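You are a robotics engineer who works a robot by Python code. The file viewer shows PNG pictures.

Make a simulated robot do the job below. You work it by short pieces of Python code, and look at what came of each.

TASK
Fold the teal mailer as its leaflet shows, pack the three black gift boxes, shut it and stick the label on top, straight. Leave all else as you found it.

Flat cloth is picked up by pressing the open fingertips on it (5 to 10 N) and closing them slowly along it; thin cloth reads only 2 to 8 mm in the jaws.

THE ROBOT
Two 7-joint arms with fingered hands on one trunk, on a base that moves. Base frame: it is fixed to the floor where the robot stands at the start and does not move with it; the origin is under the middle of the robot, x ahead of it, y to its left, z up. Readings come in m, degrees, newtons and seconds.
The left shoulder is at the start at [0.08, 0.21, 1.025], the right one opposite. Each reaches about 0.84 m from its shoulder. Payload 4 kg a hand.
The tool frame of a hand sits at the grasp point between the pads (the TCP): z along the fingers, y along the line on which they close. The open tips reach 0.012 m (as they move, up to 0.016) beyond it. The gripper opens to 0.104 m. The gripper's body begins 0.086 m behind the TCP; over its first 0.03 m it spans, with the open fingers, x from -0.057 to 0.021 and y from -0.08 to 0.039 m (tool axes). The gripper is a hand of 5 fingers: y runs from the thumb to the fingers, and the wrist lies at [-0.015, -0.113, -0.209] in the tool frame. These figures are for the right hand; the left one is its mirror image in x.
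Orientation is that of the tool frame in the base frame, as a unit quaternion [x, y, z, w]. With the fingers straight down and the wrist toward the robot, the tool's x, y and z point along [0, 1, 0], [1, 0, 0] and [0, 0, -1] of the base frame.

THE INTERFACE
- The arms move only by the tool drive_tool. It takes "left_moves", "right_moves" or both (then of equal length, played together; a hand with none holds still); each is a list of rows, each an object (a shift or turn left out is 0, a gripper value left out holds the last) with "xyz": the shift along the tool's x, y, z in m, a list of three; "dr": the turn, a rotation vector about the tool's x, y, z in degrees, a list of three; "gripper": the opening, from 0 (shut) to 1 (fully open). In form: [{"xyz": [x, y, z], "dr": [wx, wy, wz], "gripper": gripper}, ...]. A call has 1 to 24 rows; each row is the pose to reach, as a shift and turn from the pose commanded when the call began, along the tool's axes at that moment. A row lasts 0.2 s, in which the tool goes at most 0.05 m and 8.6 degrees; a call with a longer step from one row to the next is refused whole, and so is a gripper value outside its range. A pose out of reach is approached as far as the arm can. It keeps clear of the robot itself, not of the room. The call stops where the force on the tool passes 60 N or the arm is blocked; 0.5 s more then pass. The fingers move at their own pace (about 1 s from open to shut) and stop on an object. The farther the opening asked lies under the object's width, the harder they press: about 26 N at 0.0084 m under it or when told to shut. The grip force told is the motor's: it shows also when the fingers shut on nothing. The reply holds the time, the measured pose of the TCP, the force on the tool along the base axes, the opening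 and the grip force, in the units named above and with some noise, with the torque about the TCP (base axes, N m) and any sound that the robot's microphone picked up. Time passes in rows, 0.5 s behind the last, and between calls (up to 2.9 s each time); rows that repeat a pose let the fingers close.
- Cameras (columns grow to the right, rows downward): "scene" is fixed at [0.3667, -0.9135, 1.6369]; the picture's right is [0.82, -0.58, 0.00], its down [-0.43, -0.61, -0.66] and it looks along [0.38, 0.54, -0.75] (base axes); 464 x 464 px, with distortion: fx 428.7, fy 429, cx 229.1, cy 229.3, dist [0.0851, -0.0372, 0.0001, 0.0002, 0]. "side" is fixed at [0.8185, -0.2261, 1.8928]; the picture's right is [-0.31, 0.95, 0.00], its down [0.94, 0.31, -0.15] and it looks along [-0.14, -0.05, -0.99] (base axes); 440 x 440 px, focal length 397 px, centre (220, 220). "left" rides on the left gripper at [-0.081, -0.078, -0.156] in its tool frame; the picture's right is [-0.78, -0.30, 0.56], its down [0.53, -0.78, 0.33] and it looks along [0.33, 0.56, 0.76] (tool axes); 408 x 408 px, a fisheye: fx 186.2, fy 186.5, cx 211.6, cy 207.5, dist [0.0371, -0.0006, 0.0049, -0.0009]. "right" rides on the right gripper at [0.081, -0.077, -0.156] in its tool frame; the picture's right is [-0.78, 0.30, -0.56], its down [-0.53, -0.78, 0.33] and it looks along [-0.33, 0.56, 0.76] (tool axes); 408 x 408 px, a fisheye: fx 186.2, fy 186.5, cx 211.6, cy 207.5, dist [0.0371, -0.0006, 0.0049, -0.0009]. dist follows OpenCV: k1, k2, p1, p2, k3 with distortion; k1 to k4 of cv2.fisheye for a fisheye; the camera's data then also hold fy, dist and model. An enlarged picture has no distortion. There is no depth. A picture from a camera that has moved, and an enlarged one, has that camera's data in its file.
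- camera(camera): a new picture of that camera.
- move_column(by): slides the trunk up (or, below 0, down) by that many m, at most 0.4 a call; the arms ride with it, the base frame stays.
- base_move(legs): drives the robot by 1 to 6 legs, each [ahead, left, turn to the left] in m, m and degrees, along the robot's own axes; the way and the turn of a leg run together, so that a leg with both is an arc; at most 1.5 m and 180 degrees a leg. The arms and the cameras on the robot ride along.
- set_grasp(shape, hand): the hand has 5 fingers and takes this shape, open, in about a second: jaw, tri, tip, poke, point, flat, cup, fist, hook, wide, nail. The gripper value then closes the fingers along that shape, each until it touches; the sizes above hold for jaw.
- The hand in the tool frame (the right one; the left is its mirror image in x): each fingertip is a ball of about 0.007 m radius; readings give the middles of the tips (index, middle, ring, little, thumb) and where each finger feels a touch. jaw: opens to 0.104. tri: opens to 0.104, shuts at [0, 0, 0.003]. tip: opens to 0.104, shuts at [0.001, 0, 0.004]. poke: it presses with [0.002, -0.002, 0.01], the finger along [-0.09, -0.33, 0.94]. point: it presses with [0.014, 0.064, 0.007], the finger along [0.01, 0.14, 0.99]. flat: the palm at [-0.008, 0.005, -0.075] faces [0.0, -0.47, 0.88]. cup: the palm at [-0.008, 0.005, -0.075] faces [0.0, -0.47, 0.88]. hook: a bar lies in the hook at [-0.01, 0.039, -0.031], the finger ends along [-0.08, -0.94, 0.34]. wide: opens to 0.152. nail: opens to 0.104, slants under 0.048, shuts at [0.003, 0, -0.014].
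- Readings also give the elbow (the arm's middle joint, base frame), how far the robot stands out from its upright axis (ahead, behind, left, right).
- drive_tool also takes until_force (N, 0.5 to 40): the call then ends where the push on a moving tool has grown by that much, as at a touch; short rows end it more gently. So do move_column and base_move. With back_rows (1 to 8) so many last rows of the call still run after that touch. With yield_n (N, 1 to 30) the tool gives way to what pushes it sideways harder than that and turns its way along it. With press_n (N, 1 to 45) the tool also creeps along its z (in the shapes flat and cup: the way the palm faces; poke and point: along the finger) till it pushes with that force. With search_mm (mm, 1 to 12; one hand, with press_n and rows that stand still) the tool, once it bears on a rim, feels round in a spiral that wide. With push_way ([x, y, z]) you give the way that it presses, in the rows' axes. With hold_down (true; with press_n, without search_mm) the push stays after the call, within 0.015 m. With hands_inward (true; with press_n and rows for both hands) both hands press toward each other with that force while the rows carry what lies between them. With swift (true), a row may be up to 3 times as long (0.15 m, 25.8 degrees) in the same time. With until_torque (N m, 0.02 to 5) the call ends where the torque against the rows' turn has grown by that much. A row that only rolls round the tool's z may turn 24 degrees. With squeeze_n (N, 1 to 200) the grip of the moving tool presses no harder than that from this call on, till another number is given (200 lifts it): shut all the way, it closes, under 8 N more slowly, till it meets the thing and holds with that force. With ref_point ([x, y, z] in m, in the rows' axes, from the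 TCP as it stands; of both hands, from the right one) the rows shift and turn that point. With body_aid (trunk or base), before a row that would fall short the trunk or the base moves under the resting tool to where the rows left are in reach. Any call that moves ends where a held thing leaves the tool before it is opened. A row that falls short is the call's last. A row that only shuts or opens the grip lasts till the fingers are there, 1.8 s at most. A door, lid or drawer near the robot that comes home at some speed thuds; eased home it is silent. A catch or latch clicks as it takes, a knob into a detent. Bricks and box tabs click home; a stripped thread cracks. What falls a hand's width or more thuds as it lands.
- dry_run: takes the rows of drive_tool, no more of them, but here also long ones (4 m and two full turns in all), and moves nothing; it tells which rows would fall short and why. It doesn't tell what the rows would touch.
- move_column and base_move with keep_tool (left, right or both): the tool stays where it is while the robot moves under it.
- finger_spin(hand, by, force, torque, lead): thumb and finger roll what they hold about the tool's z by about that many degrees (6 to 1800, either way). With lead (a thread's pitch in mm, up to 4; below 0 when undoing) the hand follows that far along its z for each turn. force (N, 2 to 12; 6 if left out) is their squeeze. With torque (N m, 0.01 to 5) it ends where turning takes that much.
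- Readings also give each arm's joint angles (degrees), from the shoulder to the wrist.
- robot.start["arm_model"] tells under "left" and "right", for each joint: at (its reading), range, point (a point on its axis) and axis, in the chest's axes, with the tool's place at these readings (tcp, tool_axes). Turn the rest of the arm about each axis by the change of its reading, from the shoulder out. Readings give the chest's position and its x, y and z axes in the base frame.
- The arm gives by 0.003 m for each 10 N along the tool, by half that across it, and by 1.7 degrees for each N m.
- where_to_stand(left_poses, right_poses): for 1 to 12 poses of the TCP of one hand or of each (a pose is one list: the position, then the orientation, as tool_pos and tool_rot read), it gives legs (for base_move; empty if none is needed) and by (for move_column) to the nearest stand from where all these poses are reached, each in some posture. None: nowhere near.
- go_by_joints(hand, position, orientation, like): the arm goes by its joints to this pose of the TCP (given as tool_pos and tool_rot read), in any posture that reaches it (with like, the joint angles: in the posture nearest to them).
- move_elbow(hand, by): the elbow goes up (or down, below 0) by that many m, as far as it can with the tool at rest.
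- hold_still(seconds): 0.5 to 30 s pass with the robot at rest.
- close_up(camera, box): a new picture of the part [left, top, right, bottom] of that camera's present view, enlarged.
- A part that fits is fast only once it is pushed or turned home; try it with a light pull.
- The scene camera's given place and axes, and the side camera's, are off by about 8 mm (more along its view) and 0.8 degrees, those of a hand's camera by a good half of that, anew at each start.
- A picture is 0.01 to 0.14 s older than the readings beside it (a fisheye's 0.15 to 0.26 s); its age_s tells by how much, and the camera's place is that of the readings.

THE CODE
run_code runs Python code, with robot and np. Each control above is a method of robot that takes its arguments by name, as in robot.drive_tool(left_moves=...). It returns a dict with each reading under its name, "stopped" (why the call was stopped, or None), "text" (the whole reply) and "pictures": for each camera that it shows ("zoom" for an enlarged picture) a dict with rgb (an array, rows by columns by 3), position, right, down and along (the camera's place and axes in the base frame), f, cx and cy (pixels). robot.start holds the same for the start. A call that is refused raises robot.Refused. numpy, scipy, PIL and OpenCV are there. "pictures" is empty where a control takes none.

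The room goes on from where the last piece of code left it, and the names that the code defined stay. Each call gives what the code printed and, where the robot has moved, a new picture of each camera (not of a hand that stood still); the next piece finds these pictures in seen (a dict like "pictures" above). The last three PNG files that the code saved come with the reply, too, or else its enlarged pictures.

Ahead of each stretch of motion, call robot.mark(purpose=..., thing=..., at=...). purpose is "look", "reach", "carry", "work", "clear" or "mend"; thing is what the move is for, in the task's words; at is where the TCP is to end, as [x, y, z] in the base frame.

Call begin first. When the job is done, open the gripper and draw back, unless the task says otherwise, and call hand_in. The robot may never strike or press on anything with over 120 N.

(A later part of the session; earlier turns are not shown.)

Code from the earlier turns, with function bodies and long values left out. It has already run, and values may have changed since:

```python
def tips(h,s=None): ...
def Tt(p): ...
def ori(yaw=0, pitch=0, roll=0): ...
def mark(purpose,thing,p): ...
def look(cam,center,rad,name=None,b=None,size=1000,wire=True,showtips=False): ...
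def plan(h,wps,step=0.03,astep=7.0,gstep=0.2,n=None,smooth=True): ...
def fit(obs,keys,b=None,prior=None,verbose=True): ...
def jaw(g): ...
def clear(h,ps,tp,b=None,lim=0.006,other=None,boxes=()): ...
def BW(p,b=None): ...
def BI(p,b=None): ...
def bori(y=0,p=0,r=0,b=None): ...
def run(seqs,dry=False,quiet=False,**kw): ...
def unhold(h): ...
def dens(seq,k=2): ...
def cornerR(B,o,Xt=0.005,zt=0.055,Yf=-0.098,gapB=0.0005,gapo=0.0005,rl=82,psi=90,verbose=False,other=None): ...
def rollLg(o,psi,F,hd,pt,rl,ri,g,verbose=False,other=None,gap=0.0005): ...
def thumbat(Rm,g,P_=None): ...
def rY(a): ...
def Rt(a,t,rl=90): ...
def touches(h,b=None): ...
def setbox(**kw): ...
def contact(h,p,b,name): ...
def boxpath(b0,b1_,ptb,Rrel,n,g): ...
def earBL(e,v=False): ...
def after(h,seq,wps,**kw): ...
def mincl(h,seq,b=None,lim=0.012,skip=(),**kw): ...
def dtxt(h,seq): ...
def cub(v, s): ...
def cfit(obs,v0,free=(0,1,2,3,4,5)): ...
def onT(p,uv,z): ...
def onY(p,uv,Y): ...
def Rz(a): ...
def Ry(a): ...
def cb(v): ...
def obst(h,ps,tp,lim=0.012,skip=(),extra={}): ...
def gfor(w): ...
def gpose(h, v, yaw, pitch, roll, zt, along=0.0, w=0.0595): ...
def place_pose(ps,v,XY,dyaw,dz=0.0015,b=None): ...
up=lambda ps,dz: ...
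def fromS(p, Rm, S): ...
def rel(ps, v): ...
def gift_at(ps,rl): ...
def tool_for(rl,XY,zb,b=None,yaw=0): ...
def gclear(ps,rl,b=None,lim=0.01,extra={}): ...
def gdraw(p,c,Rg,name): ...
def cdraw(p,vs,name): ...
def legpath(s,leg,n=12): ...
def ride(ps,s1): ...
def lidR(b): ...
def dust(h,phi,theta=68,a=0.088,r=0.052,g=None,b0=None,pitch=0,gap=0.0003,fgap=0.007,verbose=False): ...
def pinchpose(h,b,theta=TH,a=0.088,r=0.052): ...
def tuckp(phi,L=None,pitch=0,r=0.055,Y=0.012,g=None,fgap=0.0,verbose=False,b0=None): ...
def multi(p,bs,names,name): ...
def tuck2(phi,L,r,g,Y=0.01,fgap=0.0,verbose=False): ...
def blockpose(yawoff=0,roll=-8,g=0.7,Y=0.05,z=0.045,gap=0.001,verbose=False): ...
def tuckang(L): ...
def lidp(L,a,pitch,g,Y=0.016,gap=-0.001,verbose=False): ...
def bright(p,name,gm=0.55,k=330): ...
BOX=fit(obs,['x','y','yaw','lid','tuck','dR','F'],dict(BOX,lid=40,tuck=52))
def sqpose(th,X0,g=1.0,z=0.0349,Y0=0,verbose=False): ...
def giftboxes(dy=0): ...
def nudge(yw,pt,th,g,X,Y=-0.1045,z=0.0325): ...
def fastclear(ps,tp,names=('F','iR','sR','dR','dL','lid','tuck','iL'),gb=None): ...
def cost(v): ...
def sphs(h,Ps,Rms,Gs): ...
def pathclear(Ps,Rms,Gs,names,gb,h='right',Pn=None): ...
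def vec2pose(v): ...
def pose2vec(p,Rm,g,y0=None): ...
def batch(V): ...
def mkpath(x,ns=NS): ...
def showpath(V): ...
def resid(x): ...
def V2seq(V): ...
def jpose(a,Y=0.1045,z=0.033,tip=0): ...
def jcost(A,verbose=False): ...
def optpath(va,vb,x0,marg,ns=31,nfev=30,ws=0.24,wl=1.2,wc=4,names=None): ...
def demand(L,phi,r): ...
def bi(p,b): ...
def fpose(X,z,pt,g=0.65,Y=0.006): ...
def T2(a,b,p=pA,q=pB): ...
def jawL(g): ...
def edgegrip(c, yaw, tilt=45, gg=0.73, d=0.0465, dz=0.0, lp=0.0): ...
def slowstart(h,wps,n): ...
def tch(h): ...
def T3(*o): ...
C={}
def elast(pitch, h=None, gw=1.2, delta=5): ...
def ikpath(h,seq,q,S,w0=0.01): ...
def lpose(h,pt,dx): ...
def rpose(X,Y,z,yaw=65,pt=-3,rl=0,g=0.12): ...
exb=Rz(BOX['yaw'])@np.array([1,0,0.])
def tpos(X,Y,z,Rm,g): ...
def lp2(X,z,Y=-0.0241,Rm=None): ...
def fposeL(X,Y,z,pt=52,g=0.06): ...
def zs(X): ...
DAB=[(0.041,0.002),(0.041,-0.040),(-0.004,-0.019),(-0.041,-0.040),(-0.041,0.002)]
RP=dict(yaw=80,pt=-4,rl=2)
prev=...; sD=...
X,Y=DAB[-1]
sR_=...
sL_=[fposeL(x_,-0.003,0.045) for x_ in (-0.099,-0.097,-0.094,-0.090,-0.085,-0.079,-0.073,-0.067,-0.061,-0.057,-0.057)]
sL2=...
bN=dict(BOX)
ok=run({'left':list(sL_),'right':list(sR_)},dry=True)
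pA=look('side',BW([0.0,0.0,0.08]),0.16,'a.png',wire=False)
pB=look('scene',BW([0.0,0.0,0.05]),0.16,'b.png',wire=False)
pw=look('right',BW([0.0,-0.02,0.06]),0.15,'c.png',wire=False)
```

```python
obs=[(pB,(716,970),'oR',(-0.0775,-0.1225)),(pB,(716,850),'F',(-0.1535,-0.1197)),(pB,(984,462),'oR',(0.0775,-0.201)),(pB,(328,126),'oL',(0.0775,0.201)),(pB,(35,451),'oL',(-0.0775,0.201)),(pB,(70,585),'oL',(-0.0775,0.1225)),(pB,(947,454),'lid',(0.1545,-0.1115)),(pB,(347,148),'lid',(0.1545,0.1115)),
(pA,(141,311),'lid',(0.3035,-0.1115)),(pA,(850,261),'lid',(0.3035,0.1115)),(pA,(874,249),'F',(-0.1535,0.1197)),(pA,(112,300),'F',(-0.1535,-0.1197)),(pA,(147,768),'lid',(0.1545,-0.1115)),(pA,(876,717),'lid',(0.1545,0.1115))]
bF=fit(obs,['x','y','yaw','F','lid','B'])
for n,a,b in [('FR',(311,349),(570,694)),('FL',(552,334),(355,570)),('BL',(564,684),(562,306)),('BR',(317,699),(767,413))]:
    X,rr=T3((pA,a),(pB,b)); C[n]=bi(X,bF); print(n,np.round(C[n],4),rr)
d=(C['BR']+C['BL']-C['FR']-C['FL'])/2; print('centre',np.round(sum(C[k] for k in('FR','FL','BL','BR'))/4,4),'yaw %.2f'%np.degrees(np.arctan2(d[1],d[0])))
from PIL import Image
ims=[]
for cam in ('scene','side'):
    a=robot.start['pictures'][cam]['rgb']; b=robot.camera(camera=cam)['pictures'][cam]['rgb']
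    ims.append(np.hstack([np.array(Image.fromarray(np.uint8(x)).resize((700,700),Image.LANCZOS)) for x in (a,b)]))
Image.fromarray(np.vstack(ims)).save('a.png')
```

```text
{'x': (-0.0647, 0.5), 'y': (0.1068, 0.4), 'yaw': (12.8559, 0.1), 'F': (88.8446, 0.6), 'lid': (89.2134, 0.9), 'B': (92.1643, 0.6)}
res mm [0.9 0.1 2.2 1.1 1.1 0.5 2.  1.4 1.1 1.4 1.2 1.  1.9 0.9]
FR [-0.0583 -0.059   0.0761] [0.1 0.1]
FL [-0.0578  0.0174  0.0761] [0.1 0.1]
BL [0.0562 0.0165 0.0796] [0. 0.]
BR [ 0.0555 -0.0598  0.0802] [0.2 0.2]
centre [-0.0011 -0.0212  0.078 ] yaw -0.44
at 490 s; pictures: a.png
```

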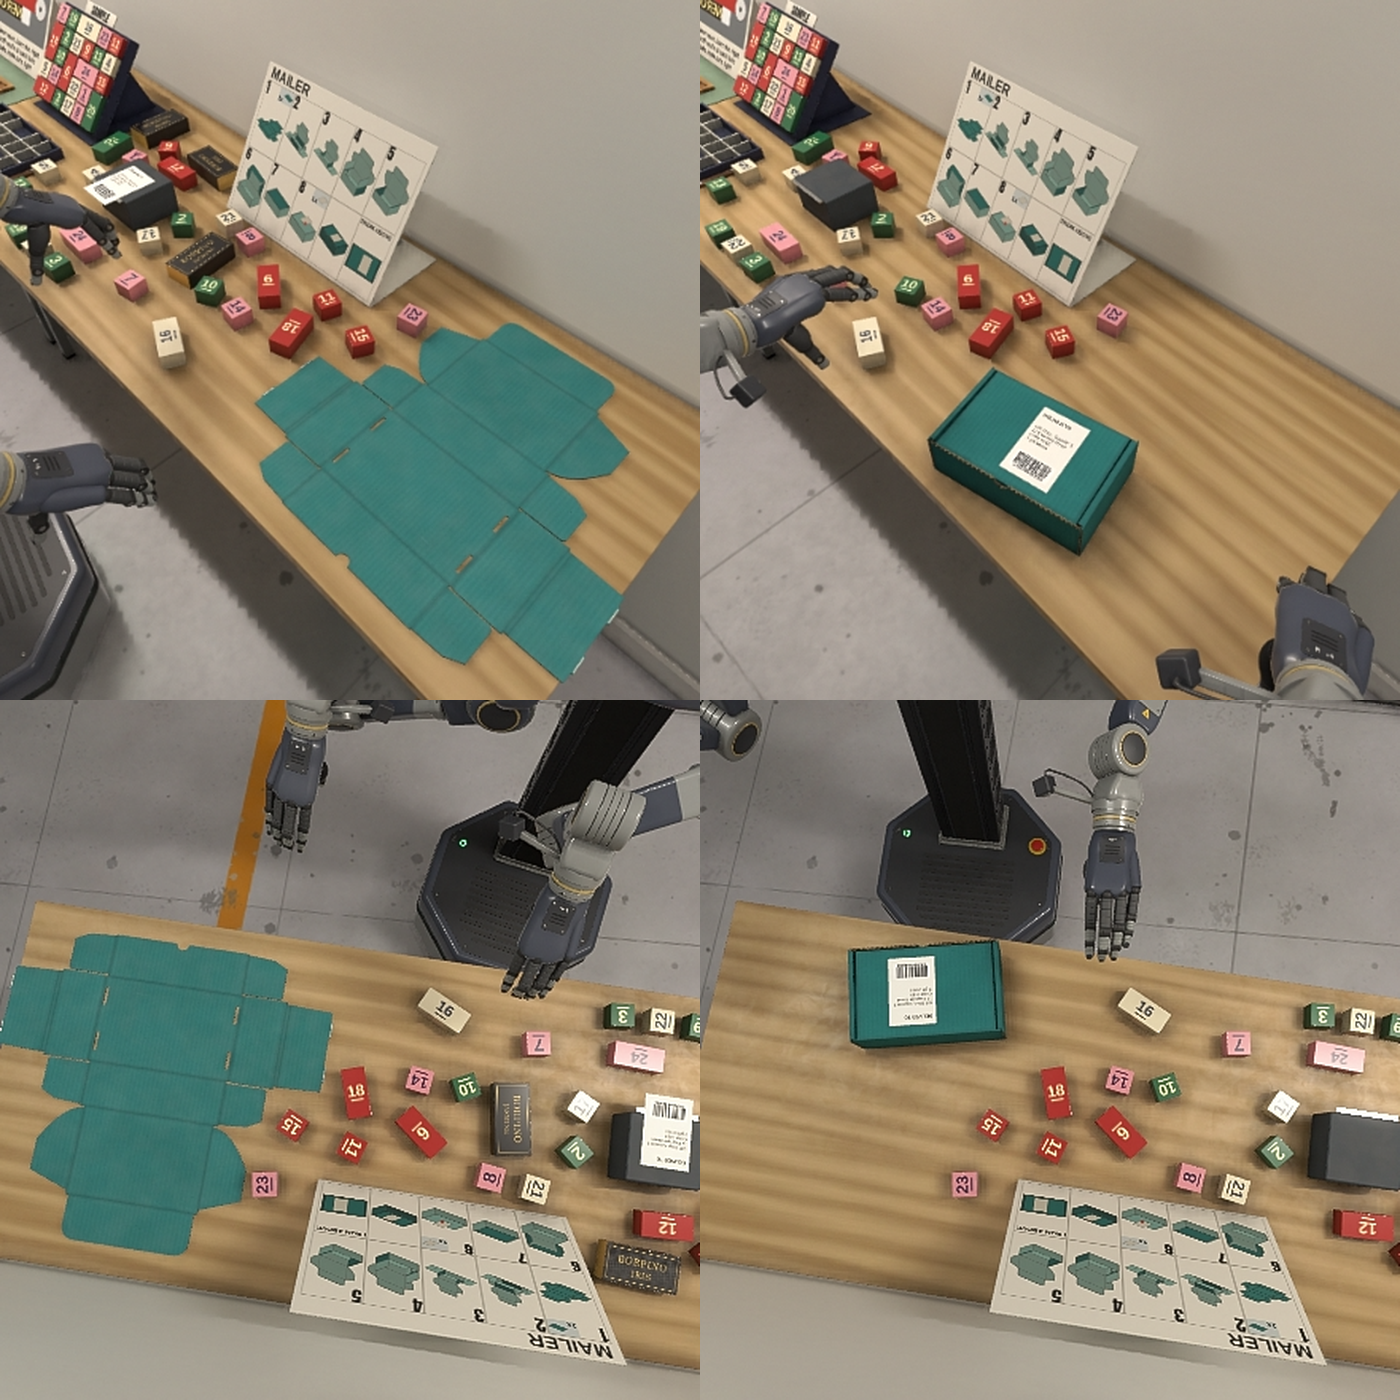

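Request:
hand_in()

```text
Handed in.
```

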